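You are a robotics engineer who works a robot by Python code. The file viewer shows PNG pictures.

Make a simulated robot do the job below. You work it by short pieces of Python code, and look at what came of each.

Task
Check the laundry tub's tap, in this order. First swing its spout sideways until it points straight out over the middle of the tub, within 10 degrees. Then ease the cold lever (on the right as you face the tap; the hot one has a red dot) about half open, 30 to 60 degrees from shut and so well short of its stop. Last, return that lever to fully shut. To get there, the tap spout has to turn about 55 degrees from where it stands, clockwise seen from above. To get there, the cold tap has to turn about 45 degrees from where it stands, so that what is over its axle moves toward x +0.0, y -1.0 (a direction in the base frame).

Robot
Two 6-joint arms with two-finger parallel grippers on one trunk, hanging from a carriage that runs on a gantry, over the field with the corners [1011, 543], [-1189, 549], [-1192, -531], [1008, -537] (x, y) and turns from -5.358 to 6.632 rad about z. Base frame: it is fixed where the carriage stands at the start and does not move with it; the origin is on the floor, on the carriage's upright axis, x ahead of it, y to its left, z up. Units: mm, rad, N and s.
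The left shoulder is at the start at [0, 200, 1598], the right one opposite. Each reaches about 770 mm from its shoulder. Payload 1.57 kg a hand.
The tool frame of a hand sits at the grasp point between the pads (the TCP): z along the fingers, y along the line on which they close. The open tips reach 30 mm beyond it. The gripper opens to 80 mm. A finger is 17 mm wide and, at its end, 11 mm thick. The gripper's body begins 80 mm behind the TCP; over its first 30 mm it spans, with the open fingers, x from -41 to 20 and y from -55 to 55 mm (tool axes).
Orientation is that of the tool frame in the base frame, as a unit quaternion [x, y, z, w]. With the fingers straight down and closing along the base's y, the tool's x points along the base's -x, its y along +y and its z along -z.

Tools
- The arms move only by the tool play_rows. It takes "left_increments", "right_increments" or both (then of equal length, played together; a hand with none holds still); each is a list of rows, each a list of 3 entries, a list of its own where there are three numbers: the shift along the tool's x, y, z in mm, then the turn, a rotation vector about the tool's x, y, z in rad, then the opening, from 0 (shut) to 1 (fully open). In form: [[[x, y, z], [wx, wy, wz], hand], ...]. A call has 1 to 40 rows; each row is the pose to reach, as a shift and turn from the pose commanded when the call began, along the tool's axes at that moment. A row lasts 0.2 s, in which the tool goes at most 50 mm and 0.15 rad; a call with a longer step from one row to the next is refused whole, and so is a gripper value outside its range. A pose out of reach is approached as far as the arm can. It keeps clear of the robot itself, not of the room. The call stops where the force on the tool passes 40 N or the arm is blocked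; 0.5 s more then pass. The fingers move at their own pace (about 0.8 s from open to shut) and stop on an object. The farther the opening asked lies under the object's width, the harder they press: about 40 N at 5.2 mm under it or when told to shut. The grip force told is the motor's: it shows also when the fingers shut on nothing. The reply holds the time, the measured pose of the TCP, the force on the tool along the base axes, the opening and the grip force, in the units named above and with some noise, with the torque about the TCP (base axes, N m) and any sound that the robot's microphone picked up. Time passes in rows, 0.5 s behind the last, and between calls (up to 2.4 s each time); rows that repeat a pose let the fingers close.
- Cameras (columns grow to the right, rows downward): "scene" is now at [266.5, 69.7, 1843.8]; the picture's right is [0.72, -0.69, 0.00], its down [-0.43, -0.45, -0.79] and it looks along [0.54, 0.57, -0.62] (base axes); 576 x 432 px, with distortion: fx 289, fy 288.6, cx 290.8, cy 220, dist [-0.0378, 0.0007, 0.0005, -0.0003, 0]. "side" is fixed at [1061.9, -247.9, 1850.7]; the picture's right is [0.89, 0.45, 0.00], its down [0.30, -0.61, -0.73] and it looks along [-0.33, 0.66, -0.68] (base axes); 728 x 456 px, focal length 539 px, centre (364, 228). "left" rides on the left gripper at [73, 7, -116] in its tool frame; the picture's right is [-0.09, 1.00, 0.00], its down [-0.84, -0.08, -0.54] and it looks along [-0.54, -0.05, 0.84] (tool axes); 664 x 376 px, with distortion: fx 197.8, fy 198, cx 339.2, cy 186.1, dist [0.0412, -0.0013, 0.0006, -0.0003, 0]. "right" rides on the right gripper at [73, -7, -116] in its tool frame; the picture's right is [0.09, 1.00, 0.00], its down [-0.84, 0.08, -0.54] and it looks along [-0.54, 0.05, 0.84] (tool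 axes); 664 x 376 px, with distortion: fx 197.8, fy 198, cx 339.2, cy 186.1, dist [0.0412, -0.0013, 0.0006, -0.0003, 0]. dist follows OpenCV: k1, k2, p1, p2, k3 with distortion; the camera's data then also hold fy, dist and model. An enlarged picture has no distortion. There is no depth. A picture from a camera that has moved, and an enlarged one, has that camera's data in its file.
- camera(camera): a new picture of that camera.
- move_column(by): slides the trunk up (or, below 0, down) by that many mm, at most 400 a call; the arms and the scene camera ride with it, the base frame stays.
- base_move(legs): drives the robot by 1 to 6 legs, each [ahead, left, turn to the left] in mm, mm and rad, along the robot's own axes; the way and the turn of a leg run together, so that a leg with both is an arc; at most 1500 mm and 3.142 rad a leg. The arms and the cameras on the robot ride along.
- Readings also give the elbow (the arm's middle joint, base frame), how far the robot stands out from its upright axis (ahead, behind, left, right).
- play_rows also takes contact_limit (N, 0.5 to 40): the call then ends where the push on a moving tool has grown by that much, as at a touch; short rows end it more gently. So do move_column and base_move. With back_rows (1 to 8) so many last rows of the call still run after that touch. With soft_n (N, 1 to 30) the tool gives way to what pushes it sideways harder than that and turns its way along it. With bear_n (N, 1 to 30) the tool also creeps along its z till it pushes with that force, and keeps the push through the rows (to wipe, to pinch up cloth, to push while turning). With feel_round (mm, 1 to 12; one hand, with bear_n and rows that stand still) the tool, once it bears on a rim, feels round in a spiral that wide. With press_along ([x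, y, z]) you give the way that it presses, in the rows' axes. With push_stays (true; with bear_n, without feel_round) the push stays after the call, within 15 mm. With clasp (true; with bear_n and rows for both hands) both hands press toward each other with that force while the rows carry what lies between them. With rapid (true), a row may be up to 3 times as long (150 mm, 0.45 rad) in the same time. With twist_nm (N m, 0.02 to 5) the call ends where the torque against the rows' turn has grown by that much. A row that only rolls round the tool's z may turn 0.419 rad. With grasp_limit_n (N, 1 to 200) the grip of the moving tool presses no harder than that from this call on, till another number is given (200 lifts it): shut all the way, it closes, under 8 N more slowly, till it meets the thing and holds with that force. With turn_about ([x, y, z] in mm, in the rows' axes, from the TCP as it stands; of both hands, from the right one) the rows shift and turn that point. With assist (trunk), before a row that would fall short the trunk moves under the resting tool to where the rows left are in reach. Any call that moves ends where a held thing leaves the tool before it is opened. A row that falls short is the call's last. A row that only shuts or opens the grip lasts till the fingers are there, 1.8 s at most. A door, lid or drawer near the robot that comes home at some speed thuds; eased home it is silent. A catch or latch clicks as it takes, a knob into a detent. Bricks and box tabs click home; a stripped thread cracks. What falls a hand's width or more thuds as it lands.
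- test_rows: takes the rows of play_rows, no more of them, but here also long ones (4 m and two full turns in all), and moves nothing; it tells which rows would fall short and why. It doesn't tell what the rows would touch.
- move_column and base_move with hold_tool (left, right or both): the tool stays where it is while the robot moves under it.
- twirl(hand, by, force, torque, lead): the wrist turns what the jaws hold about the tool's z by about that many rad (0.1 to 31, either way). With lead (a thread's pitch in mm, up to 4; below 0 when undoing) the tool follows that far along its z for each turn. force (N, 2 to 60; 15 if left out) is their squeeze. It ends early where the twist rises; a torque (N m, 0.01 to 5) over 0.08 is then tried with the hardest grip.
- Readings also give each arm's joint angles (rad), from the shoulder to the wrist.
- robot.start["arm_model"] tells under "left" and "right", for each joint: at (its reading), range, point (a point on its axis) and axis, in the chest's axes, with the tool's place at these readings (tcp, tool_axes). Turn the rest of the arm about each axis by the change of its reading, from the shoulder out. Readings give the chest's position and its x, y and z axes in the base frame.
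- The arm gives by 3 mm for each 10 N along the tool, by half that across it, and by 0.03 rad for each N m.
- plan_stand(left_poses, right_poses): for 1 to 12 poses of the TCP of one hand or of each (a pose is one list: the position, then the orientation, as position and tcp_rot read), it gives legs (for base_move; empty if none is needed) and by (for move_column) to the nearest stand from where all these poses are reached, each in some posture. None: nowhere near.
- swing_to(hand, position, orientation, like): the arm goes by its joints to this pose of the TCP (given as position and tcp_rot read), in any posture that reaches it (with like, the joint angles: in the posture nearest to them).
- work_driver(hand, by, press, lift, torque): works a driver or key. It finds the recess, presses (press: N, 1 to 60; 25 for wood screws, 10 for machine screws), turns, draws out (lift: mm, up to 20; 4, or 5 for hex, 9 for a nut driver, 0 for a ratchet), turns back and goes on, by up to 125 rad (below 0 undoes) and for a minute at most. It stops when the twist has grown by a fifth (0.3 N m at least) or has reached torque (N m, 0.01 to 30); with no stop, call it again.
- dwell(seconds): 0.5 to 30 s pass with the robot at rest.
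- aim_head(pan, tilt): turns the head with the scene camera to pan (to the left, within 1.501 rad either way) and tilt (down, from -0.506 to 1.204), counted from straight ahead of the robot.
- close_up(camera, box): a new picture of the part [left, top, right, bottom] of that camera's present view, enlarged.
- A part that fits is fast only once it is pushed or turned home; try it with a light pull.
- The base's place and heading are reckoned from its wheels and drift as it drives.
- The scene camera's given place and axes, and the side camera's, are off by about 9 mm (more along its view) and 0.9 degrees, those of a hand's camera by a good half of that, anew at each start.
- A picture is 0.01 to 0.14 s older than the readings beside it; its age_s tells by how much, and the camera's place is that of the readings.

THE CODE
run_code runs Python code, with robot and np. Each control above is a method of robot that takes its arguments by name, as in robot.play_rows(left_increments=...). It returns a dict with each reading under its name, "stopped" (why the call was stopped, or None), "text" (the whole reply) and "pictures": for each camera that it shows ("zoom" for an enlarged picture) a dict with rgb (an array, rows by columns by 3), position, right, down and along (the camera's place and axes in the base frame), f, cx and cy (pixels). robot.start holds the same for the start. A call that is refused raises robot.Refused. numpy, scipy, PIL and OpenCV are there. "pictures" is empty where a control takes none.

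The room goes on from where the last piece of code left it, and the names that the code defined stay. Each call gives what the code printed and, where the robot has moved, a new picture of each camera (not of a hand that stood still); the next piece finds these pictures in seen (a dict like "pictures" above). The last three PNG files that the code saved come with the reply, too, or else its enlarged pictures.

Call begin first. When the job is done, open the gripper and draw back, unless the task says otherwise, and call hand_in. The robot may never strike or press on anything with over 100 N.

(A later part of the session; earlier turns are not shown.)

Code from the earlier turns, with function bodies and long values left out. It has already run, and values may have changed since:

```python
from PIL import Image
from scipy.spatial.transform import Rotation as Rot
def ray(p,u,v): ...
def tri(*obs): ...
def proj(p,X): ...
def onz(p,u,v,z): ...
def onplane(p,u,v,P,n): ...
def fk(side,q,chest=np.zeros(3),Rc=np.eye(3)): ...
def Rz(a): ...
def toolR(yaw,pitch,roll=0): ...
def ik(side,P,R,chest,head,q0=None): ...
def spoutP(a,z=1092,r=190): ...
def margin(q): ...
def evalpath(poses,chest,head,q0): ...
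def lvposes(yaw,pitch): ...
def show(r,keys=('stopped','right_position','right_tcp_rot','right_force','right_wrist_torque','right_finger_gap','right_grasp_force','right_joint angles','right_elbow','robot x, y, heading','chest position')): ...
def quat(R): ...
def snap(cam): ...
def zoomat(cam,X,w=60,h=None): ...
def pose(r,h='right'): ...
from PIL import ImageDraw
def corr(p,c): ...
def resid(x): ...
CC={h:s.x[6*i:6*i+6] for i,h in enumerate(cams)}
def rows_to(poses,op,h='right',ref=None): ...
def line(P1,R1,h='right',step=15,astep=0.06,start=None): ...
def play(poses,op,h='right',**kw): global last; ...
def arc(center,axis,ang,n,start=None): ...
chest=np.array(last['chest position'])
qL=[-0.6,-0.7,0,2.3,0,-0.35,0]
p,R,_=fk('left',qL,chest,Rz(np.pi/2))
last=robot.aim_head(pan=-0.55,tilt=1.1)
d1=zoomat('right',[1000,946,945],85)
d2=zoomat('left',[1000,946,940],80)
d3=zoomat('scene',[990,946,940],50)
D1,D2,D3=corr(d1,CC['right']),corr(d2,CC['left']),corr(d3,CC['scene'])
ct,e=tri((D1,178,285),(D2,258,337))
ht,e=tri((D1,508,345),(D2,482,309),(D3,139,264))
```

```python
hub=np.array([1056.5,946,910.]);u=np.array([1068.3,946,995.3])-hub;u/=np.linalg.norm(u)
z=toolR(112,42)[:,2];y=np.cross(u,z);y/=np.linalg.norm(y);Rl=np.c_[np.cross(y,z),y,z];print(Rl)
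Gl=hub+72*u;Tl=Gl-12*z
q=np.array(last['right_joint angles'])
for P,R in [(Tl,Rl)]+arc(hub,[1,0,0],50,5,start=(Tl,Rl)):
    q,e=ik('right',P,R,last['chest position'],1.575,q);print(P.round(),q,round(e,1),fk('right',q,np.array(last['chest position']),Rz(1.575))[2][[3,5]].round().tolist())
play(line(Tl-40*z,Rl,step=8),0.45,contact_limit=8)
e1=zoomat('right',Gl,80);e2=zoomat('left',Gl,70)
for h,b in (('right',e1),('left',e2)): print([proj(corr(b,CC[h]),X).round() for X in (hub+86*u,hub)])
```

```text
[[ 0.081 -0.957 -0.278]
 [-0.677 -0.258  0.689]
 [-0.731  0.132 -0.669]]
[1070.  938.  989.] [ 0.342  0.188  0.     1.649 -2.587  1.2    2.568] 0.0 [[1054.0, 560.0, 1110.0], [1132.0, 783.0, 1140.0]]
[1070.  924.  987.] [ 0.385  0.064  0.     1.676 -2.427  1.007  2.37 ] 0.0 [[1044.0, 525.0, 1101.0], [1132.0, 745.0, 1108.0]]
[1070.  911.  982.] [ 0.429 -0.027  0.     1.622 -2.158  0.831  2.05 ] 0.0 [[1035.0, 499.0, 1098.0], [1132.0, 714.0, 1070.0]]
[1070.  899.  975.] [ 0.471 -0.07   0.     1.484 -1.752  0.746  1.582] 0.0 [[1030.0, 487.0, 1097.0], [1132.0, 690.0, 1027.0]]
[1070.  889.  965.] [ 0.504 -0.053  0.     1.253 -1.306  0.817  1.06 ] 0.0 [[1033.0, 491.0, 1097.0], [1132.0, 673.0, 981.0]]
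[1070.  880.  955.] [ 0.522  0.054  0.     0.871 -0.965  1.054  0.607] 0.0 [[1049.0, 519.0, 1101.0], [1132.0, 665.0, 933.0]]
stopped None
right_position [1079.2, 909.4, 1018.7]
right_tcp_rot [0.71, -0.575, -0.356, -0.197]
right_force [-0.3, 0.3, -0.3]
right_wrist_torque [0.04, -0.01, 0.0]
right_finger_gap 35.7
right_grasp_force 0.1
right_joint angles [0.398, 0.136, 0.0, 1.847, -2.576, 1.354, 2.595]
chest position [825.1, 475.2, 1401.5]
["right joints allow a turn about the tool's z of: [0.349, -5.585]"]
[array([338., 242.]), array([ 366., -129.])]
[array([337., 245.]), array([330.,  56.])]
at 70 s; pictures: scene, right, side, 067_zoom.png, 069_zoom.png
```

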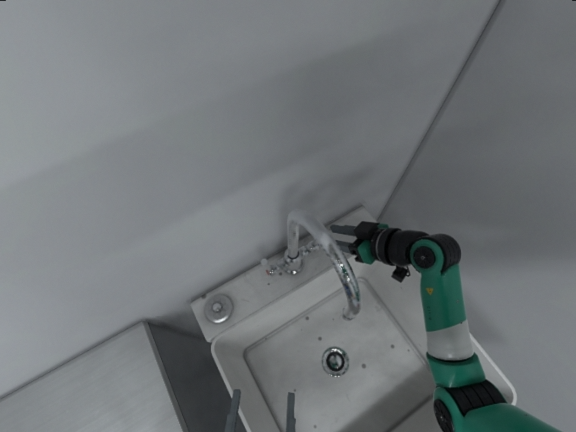

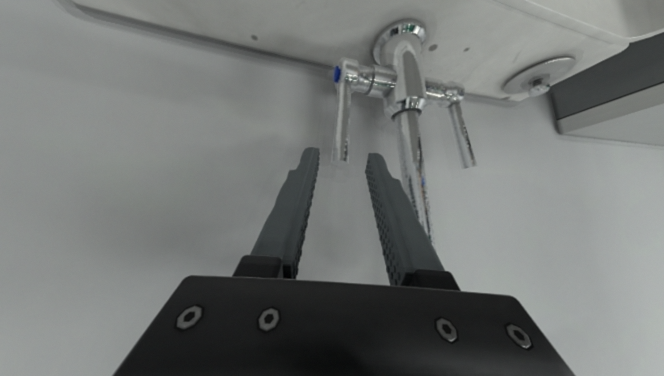

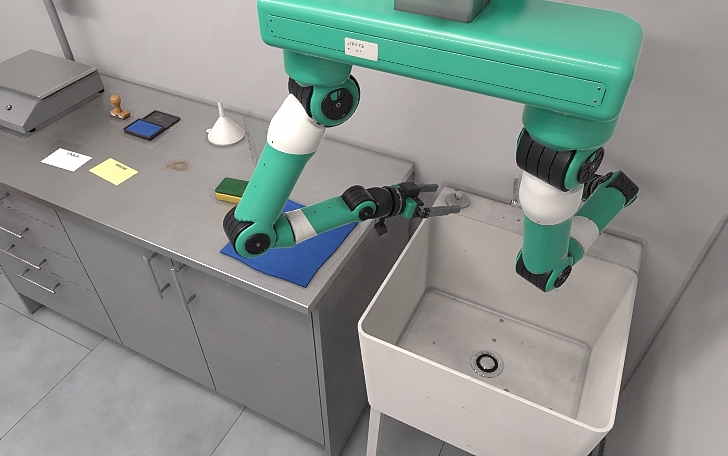

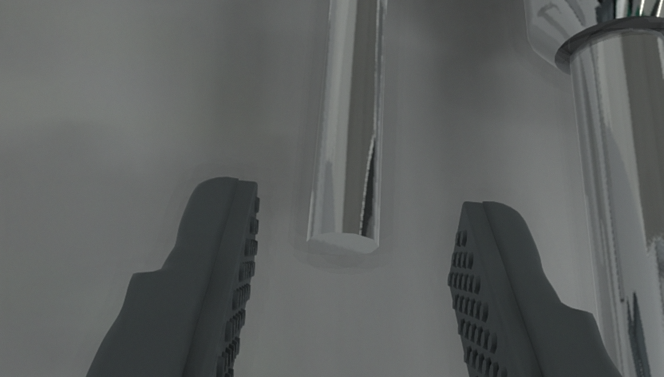

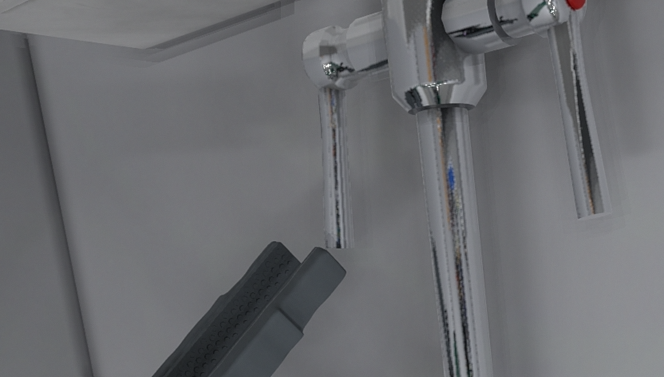

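```python
tip,e=tri((corr(e1,CC['right']),343,244),(corr(e2,CC['left']),339,247));print(tip,e)
play(line(Tl-[0.5,0,1],Rl,step=5),0.45,contact_limit=5)
last=robot.dwell(seconds=0.5);P,R=pose(last);print('grip pt in tool',R.T@(Gl-P),'u in tool',R.T@u,last['right_force'])
f1=zoomat('right',Gl,80);f2=zoomat('left',Gl,70)
for h,b in (('right',f1),('left',f2)): print([proj(corr(b,CC[h]),X).round() for X in (hub+86*u,hub)])
```

```text
[1067.187  945.939  996.09 ] [0.4, 0.4]
stopped None
right_position [1067.3, 940.0, 986.5]
right_tcp_rot [0.708, -0.578, -0.355, -0.197]
right_force [0.7, -0.5, -0.4]
right_wrist_torque [0.01, 0.03, 0.0]
right_finger_gap 35.7
right_grasp_force 0.0
right_joint angles [0.332, 0.188, 0.0, 1.641, -2.592, 1.187, 2.573]
chest position [825.1, 475.1, 1401.5]
["right joints allow a turn about the tool's z of: [0.349, -5.585]"]
grip pt in tool [-0.371 -1.216  7.892] u in tool [-0.712 -0.001 -0.702] [0.2, 0.1, 0.1]
[array([340., 270.]), array([ 375., -205.])]
[array([337., 245.]), array([330.,  56.])]
at 73 s; pictures: scene, right, side, 074_zoom.png, 076_zoom.png
```

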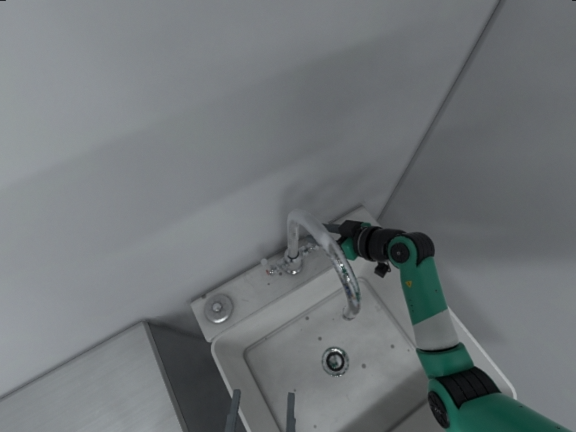

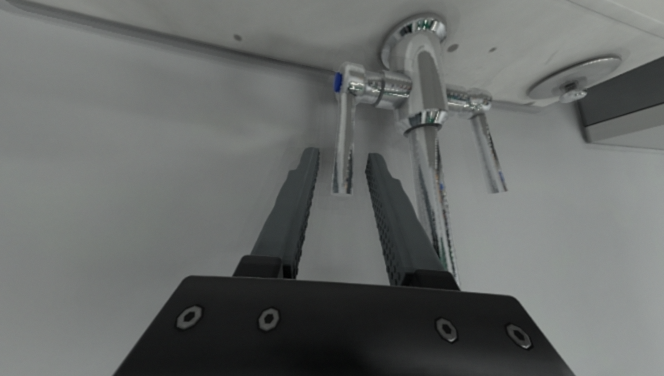

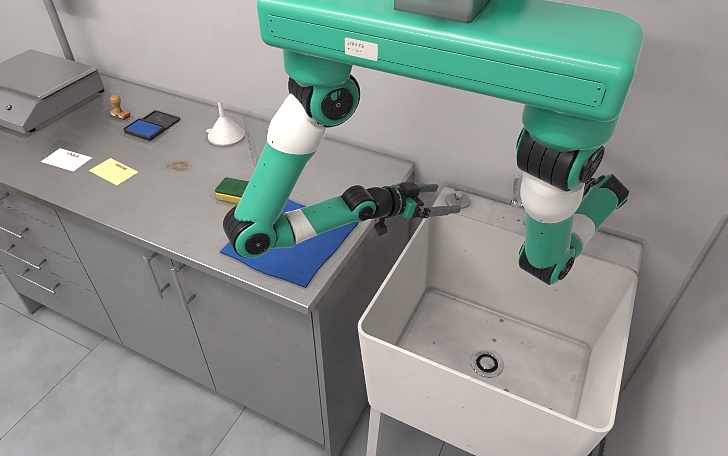

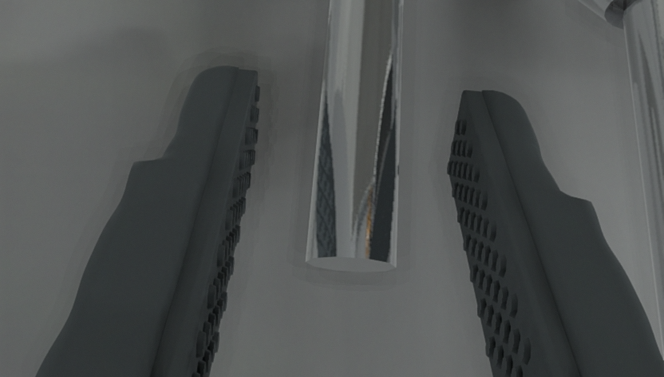

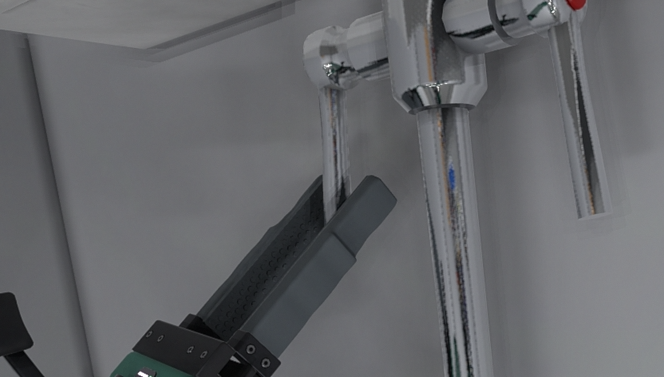

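```python
last=robot.play_rows(right_increments=[[[0,0,0],[0,0,0],0.0]]*6,grasp_limit_n=20);show(last)
L0=pose(last)
def lever_angle():
    P,R=pose(last);g=P+R@(L0[1].T@(Gl-L0[0]))-hub
    return np.degrees(np.arctan2(-g[1],g[2])),np.hypot(g[1],g[2]),np.degrees(Rot.from_matrix(R@L0[1].T).as_rotvec())
play(arc(hub,[1,0,0],20,14),0.0,contact_limit=15);print(lever_angle())
g2=zoomat('left',Gl-[0,20,20],70)
```

```text
stopped None
right_position [1067.5, 940.0, 986.5]
right_tcp_rot [0.708, -0.578, -0.353, -0.2]
right_force [0.8, 1.8, -0.4]
right_wrist_torque [0.02, -0.42, -0.08]
right_finger_gap 13.2
right_grasp_force 18.2
right_joint angles [0.328, 0.187, 0.0, 1.644, -2.599, 1.185, 2.573]
right_elbow [1053.6, 560.7, 1108.1]
robot x, y, heading [824.1, 473.7, 1.575]
chest position [825.2, 475.4, 1401.5]
stopped None
right_position [1069.0, 917.6, 979.2]
right_tcp_rot [0.661, -0.51, -0.449, -0.318]
right_force [-0.7, 6.5, 1.2]
right_wrist_torque [0.09, -0.23, -0.03]
right_finger_gap 13.0
right_grasp_force 18.1
right_joint angles [0.408, -0.017, 0.0, 1.611, -2.175, 0.81, 2.072]
chest position [824.7, 476.9, 1400.4]
["right joints allow a turn about the tool's z of: [0.873, -5.061]"]
(np.float64(17.552853859232666), np.float64(69.61554238903955), array([19.862,  0.317, -0.17 ]))
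at 81 s; pictures: scene, right, side, 081_zoom.png
```

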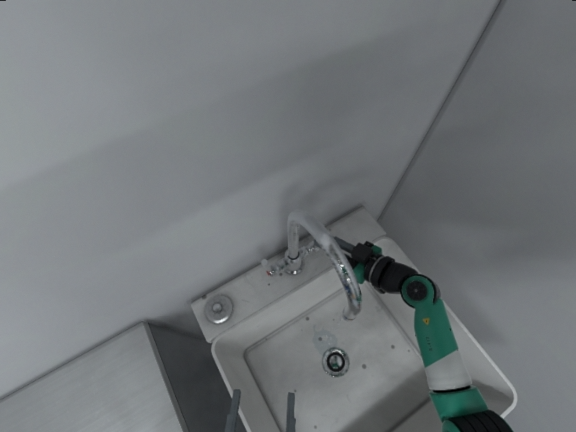

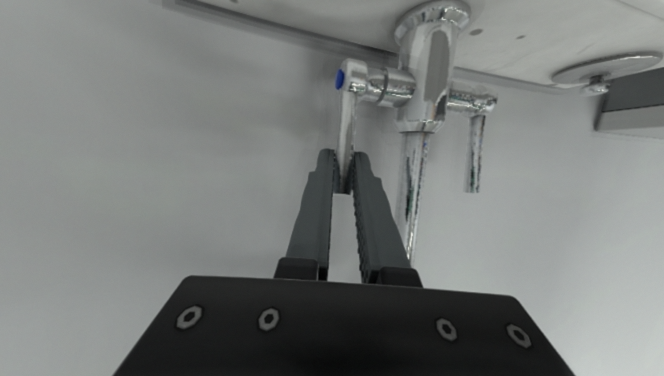

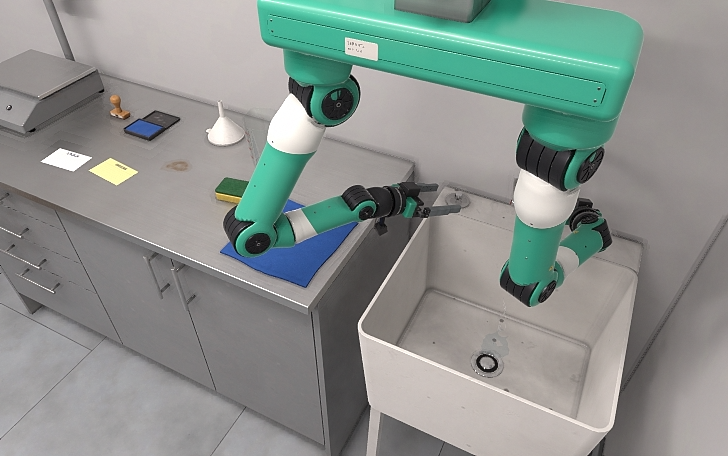

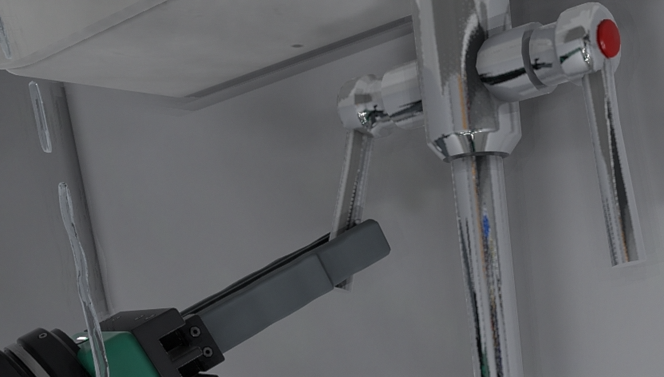

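```python
play(arc(hub,[1,0,0],27,20),0.0,contact_limit=15);print(lever_angle())
g2=zoomat('left',Gl-[0,30,30],70);g3=zoomat('scene',Gl-[0,40,30],45)
for nm,h,b in (('g2','left',g2),('g3','scene',g3)):
    im=Image.fromarray(b['rgb']);d=ImageDraw.Draw(im);B=corr(b,CC[h])
    for a,c in ((0,'white'),(30,'yellow'),(45,'lime'),(60,'red')):
        X=hub+Rot.from_euler('x',a,degrees=True).apply(86*u)
        d.line([tuple(proj(B,hub)),tuple(proj(B,X))],fill=c,width=1)
    im.save(nm+'.png')
```

```text
stopped None
right_position [1068.7, 890.4, 959.1]
right_tcp_rot [0.57, -0.392, -0.556, -0.46]
right_force [-1.8, 12.6, -0.1]
right_wrist_torque [-0.13, -0.06, -0.11]
right_finger_gap 13.0
right_grasp_force 18.4
right_joint angles [0.496, 0.01, 0.0, 1.028, -1.047, 0.93, 0.754]
chest position [824.4, 477.4, 1400.3]
["right joints allow a turn about the tool's z of: [2.269, -3.665]"]
(np.float64(43.721225118767556), np.float64(69.04323332799402), array([46.51 ,  0.584,  0.088]))
at 91 s; pictures: scene, right, side, g2.png, g3.png
```

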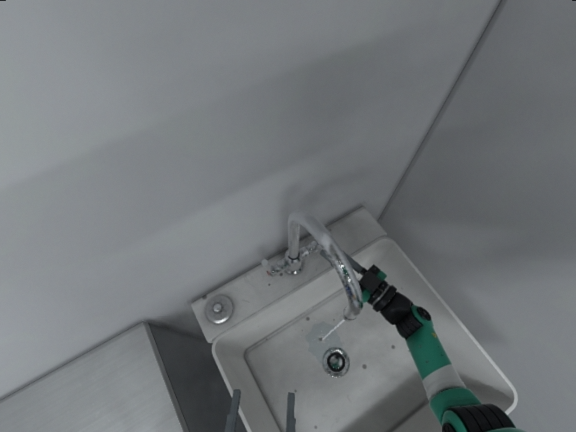

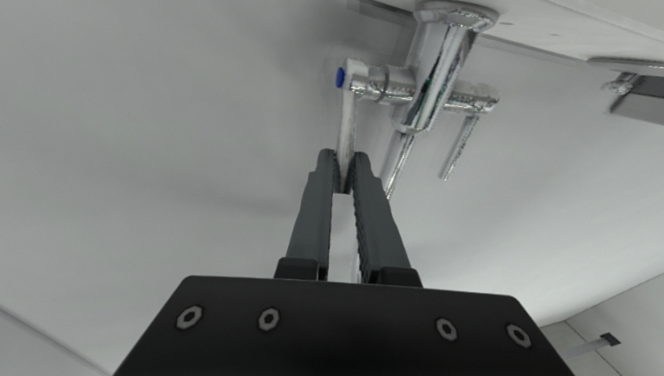

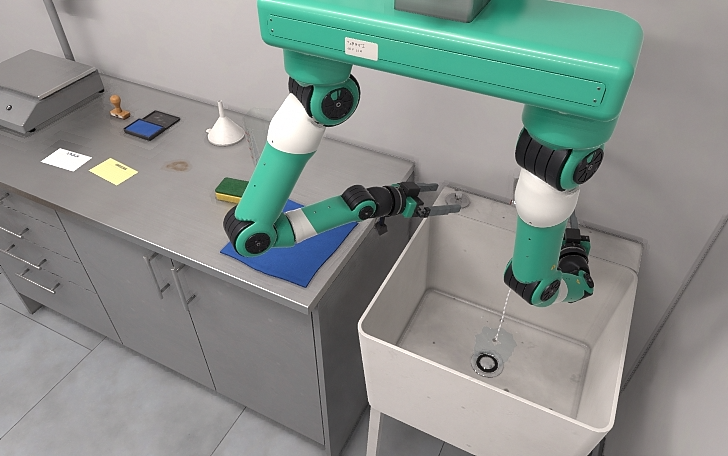

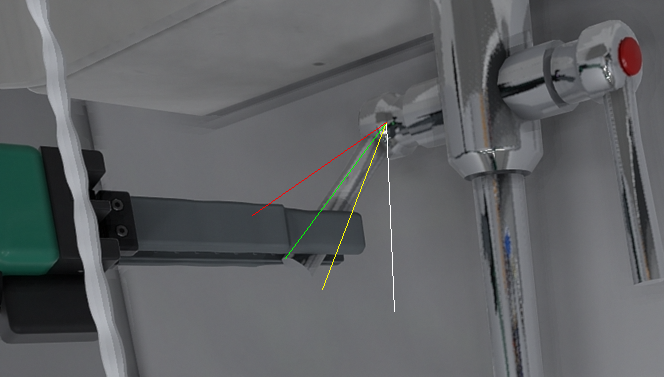

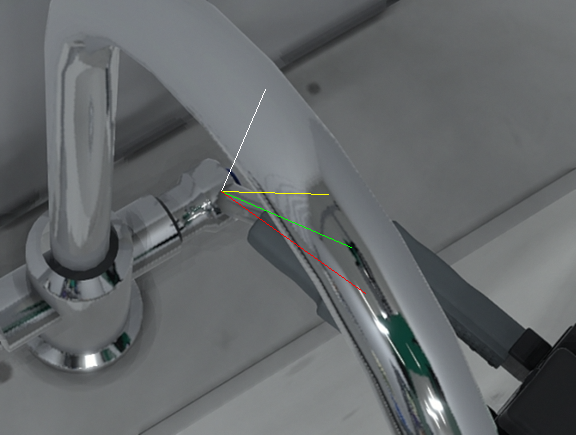

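```python
last=robot.dwell(seconds=1.0);print(last['right_force'])
play(arc(hub,[1,0,0],-43,32),0.0,contact_limit=25);print(lever_angle())
def chk():
    b=zoomat('left',Gl-[0,0,25],60)
    im=Image.fromarray(b['rgb']);d=ImageDraw.Draw(im);B=corr(b,CC['left'])
    for a,c in ((0,'lime'),(5,'yellow')):
        X=hub+Rot.from_euler('x',a,degrees=True).apply(86*u)
        d.line([tuple(proj(B,hub)),tuple(proj(B,X))],fill=c,width=1)
    im.save('chk.png');return b
chk();
```

```text
[-2.3, 12.5, -1.1]
stopped None
right_position [1068.9, 931.2, 986.6]
right_tcp_rot [0.699, -0.566, -0.374, -0.226]
right_force [-2.3, -4.9, 3.8]
right_wrist_torque [0.12, -0.39, -0.01]
right_finger_gap 13.2
right_grasp_force 19.4
right_joint angles [0.347, 0.127, 0.0, 1.676, -2.546, 1.108, 2.512]
chest position [826.0, 475.4, 1401.0]
["right joints allow a turn about the tool's z of: [0.349, -5.411]"]
(np.float64(6.692337162333783), np.float64(72.36802334869344), array([ 4.193,  0.071, -0.193]))
at 103 s; pictures: scene, right, side, chk.png
```

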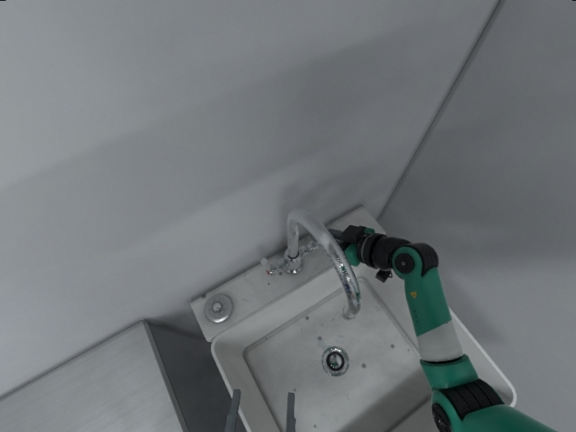

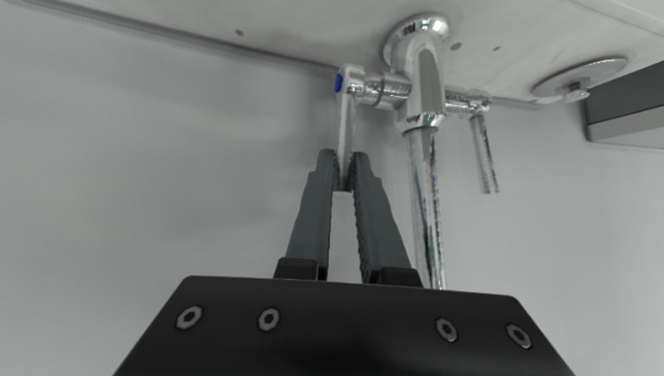

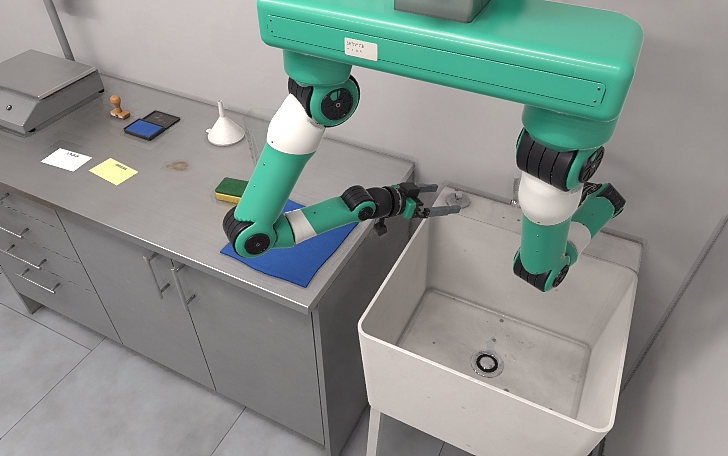

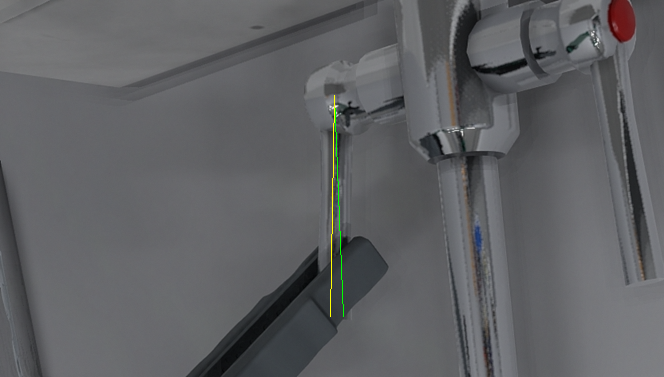

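```python
for i in range(6):
    ps=arc(hub,[1,0,0],-2,2);ps+=[ps[-1]]*3
    last=robot.play_rows(right_increments=rows_to(ps,0.0),contact_limit=12)
    print(last['stopped'],last['right_position'],last['right_force'],last['right_wrist_torque'],np.round(lever_angle()[:2],1),[l for l in last['text'].split('\n') if 'sound' in l or 'click' in l or 'hear' in l])
    if last['stopped'] or last['right_force'][1]<-12: break
chk();
```

```text
None [1069.4, 934.5, 987.0] [-2.8, -6.5, 3.5] [0.0, -0.42, 0.01] [ 4.2 72.2] []
None [1068.9, 937.2, 987.5] [-2.8, -5.1, 3.8] [0.04, -0.47, 0.04] [ 2.2 72.4] []
None [1069.7, 938.6, 988.1] [-2.2, -8.4, 6.8] [0.35, -0.35, 0.12] [ 1.2 72.8] []
None [1068.9, 938.5, 988.6] [-4.3, -12.8, 8.9] [0.35, -0.43, 0.14] [ 1.5 73.1] []
at 112 s; pictures: scene, right, side, chk.png
```

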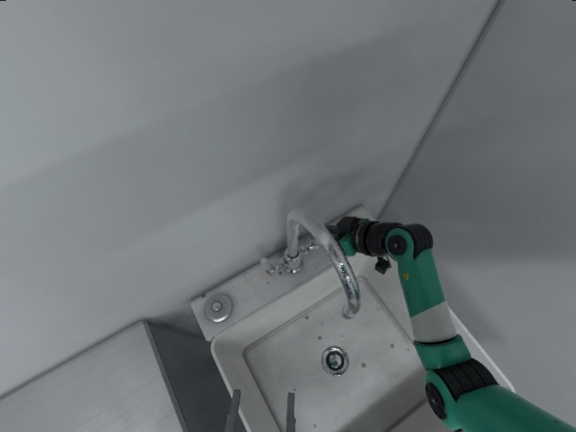

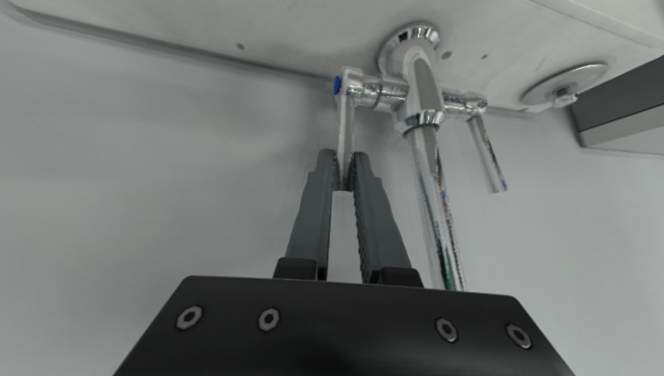

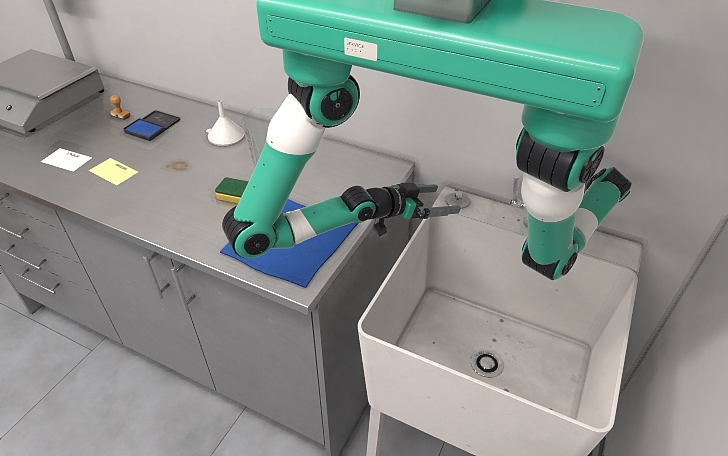

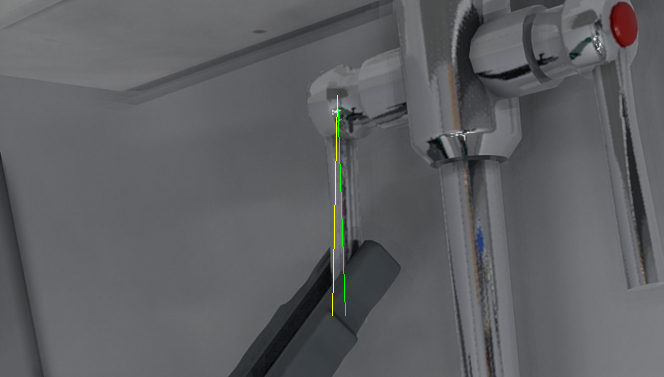

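```python
ps=arc(hub,[1,0,0],2,2)
last=robot.play_rows(right_increments=rows_to(ps,0.0));print(last['right_force'],lever_angle())
last=robot.play_rows(right_increments=[[[0,0,0],[0,0,0],0.4]]*4);show(last)
P,R=pose(last)
play(line(P-50*R[:,2],R,step=6),0.4,contact_limit=6)
play(line(np.array([1122.8,845.3,1024.4]),toolR(112,42),step=10),0.5)
h1=zoomat('right',[1000,946,945],85);h2=zoomat('left',[1000,946,940],80);h3=zoomat('scene',[990,850,900],110)
```

```text
[-3.1, -5.3, 6.0] (np.float64(1.3425848990269371), np.float64(73.00129233871307), array([-2.291, -0.195, -0.075]))
stopped None
right_position [1068.9, 938.6, 988.9]
right_tcp_rot [0.713, -0.584, -0.337, -0.193]
right_force [0.0, -0.2, -0.4]
right_wrist_torque [0.01, 0.02, -0.02]
right_finger_gap 32.0
right_grasp_force 0.2
right_joint angles [0.314, 0.206, 0.0, 1.653, -2.644, 1.229, 2.615]
right_elbow [1055.1, 565.4, 1111.3]
robot x, y, heading [824.1, 473.7, 1.575]
chest position [826.4, 475.3, 1401.1]
stopped None
right_position [1083.5, 907.0, 1020.7]
right_tcp_rot [0.71, -0.585, -0.346, -0.186]
right_force [-0.2, 0.1, -0.1]
right_wrist_torque [0.04, -0.01, -0.01]
right_finger_gap 32.0
right_grasp_force 0.0
right_joint angles [0.401, 0.148, 0.0, 1.862, -2.597, 1.403, 2.63]
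chest position [826.4, 475.4, 1401.1]
["right joints allow a turn about the tool's z of: [0.349, -5.585]"]
stopped None
right_position [1122.5, 846.5, 1025.4]
right_tcp_rot [0.758, -0.51, -0.337, -0.226]
right_force [0.0, -0.4, -0.7]
right_wrist_torque [0.0, 0.01, 0.01]
right_finger_gap 40.0
right_grasp_force 0.0
right_joint angles [0.637, 0.035, 0.0, 2.005, -2.456, 1.531, 2.278]
chest position [826.4, 475.4, 1401.1]
["right joints allow a turn about the tool's z of: [0.698, -5.236]"]
at 119 s; pictures: scene, right, side, 106_zoom.png, 108_zoom.png, 110_zoom.png
```

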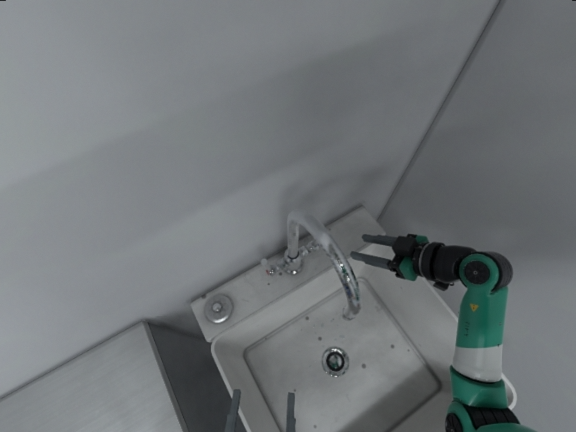

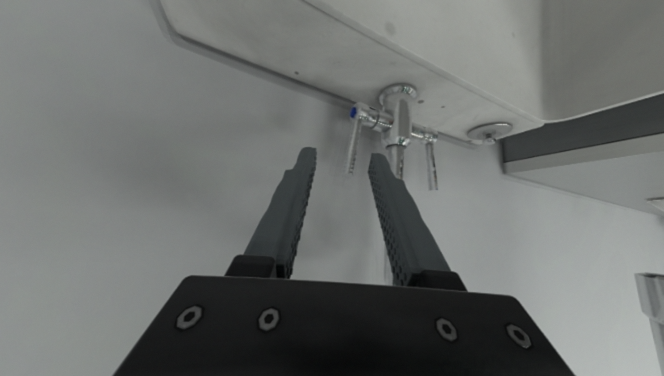

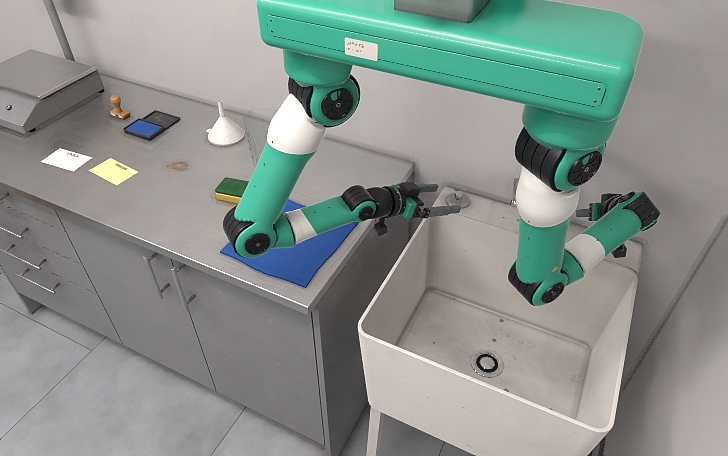

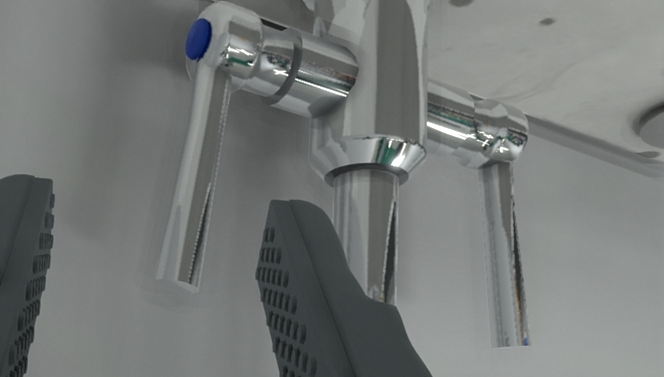

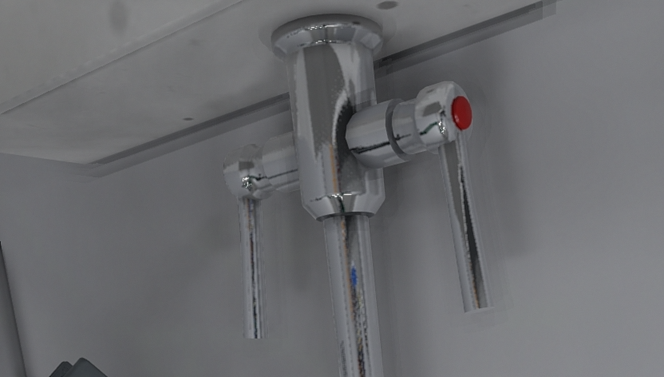

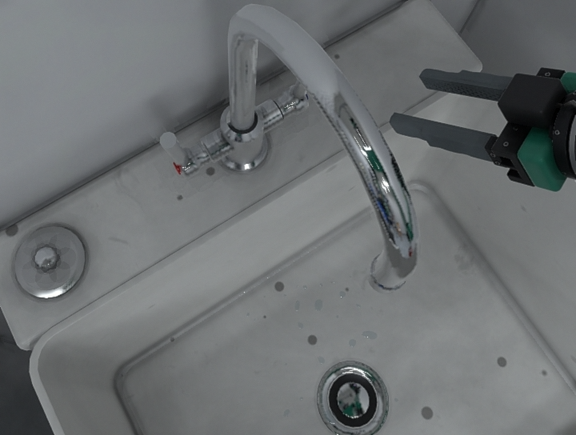

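```python
last=robot.move_column(by=180);print(last['stopped'])
last=robot.base_move(legs=[[-330,200,0]]);print(last['stopped'])
last=robot.play_rows(right_increments=[[[0,0,0],[0,0,0],1.0]]*4);show(last)
last=robot.aim_head(pan=-0.45,tilt=0.85)
k1=robot.close_up(camera='side',box=[490,105,650,245])['pictures']['zoom']
k2=zoomat('scene',[990,860,1030],60)
for a in (-80,-90,-100):
    X=np.array([990.3+190*np.cos(np.radians(a)),935.1+190*np.sin(np.radians(a)),1064.3]);print(a,proj(k1,X))
```

```text
None
None
stopped None
right_position [925.2, 511.2, 1206.5]
right_tcp_rot [0.755, -0.515, -0.336, -0.227]
right_force [0.4, 0.1, -1.2]
right_wrist_torque [0.01, -0.04, -0.02]
right_finger_gap 79.8
right_grasp_force 0.1
right_joint angles [0.637, 0.037, 0.0, 2.009, -2.456, 1.536, 2.279]
right_elbow [848.8, 176.4, 1279.0]
robot x, y, heading [627.8, 143.0, 1.56]
chest position [625.7, 143.9, 1579.5]
-80 [294.656 342.47 ]
-90 [245.529 330.874]
-100 [199.274 314.664]
at 127 s; pictures: scene, right, left, side, 116_zoom.png, 118_zoom.png
```

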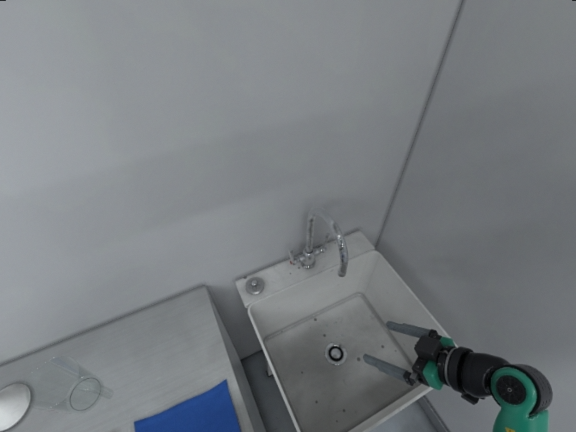

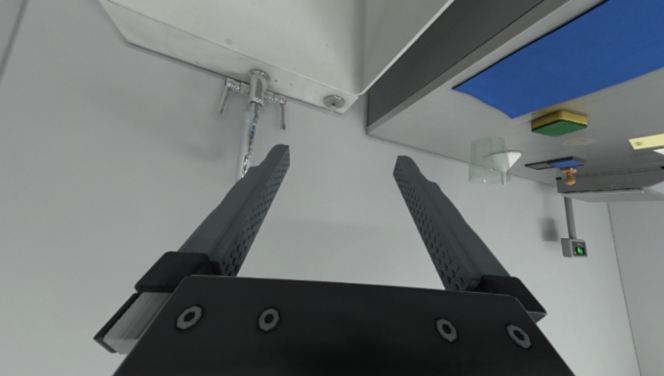

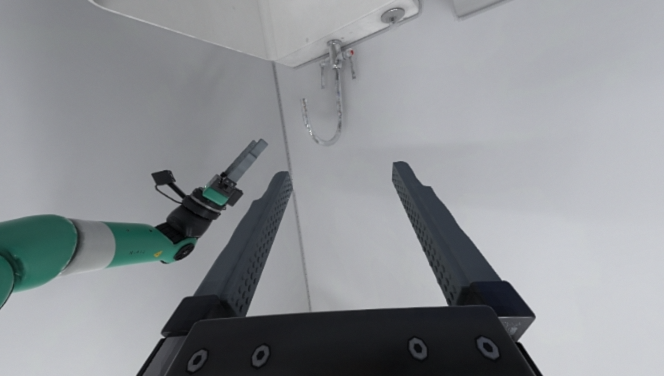

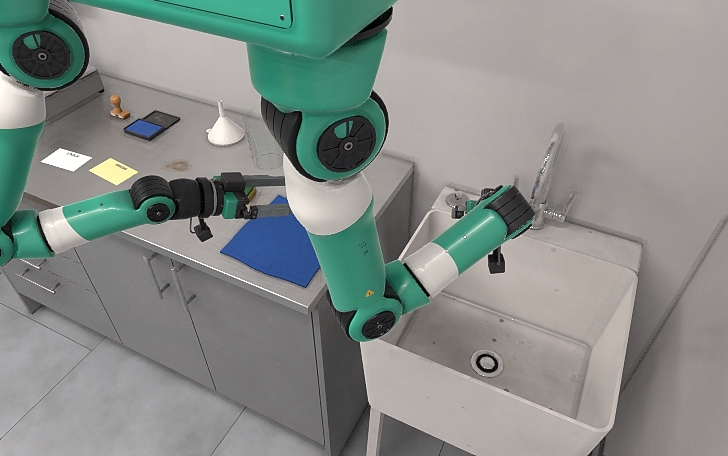

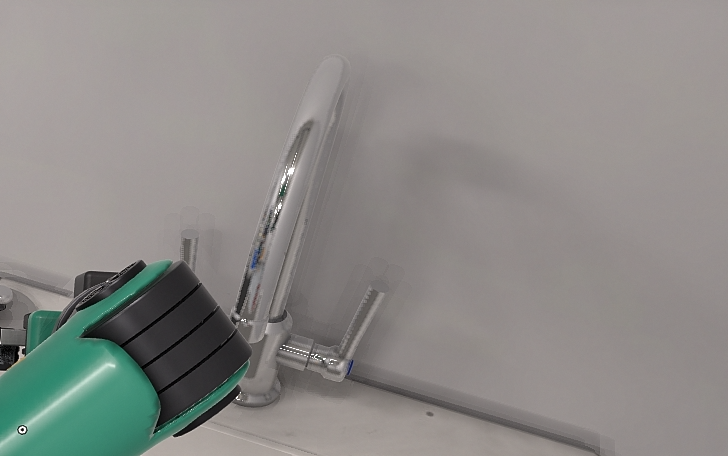

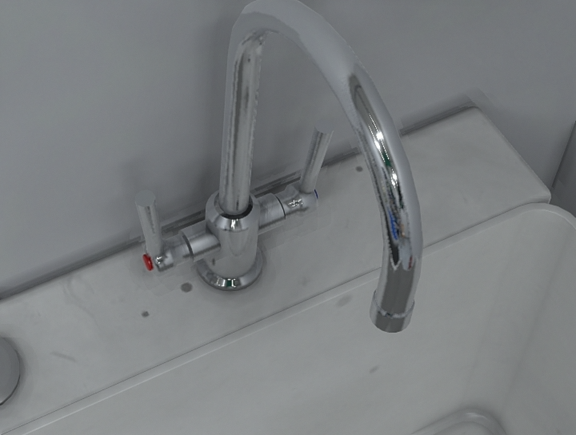

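Request:
hand_in()

```text
Handed in.
```

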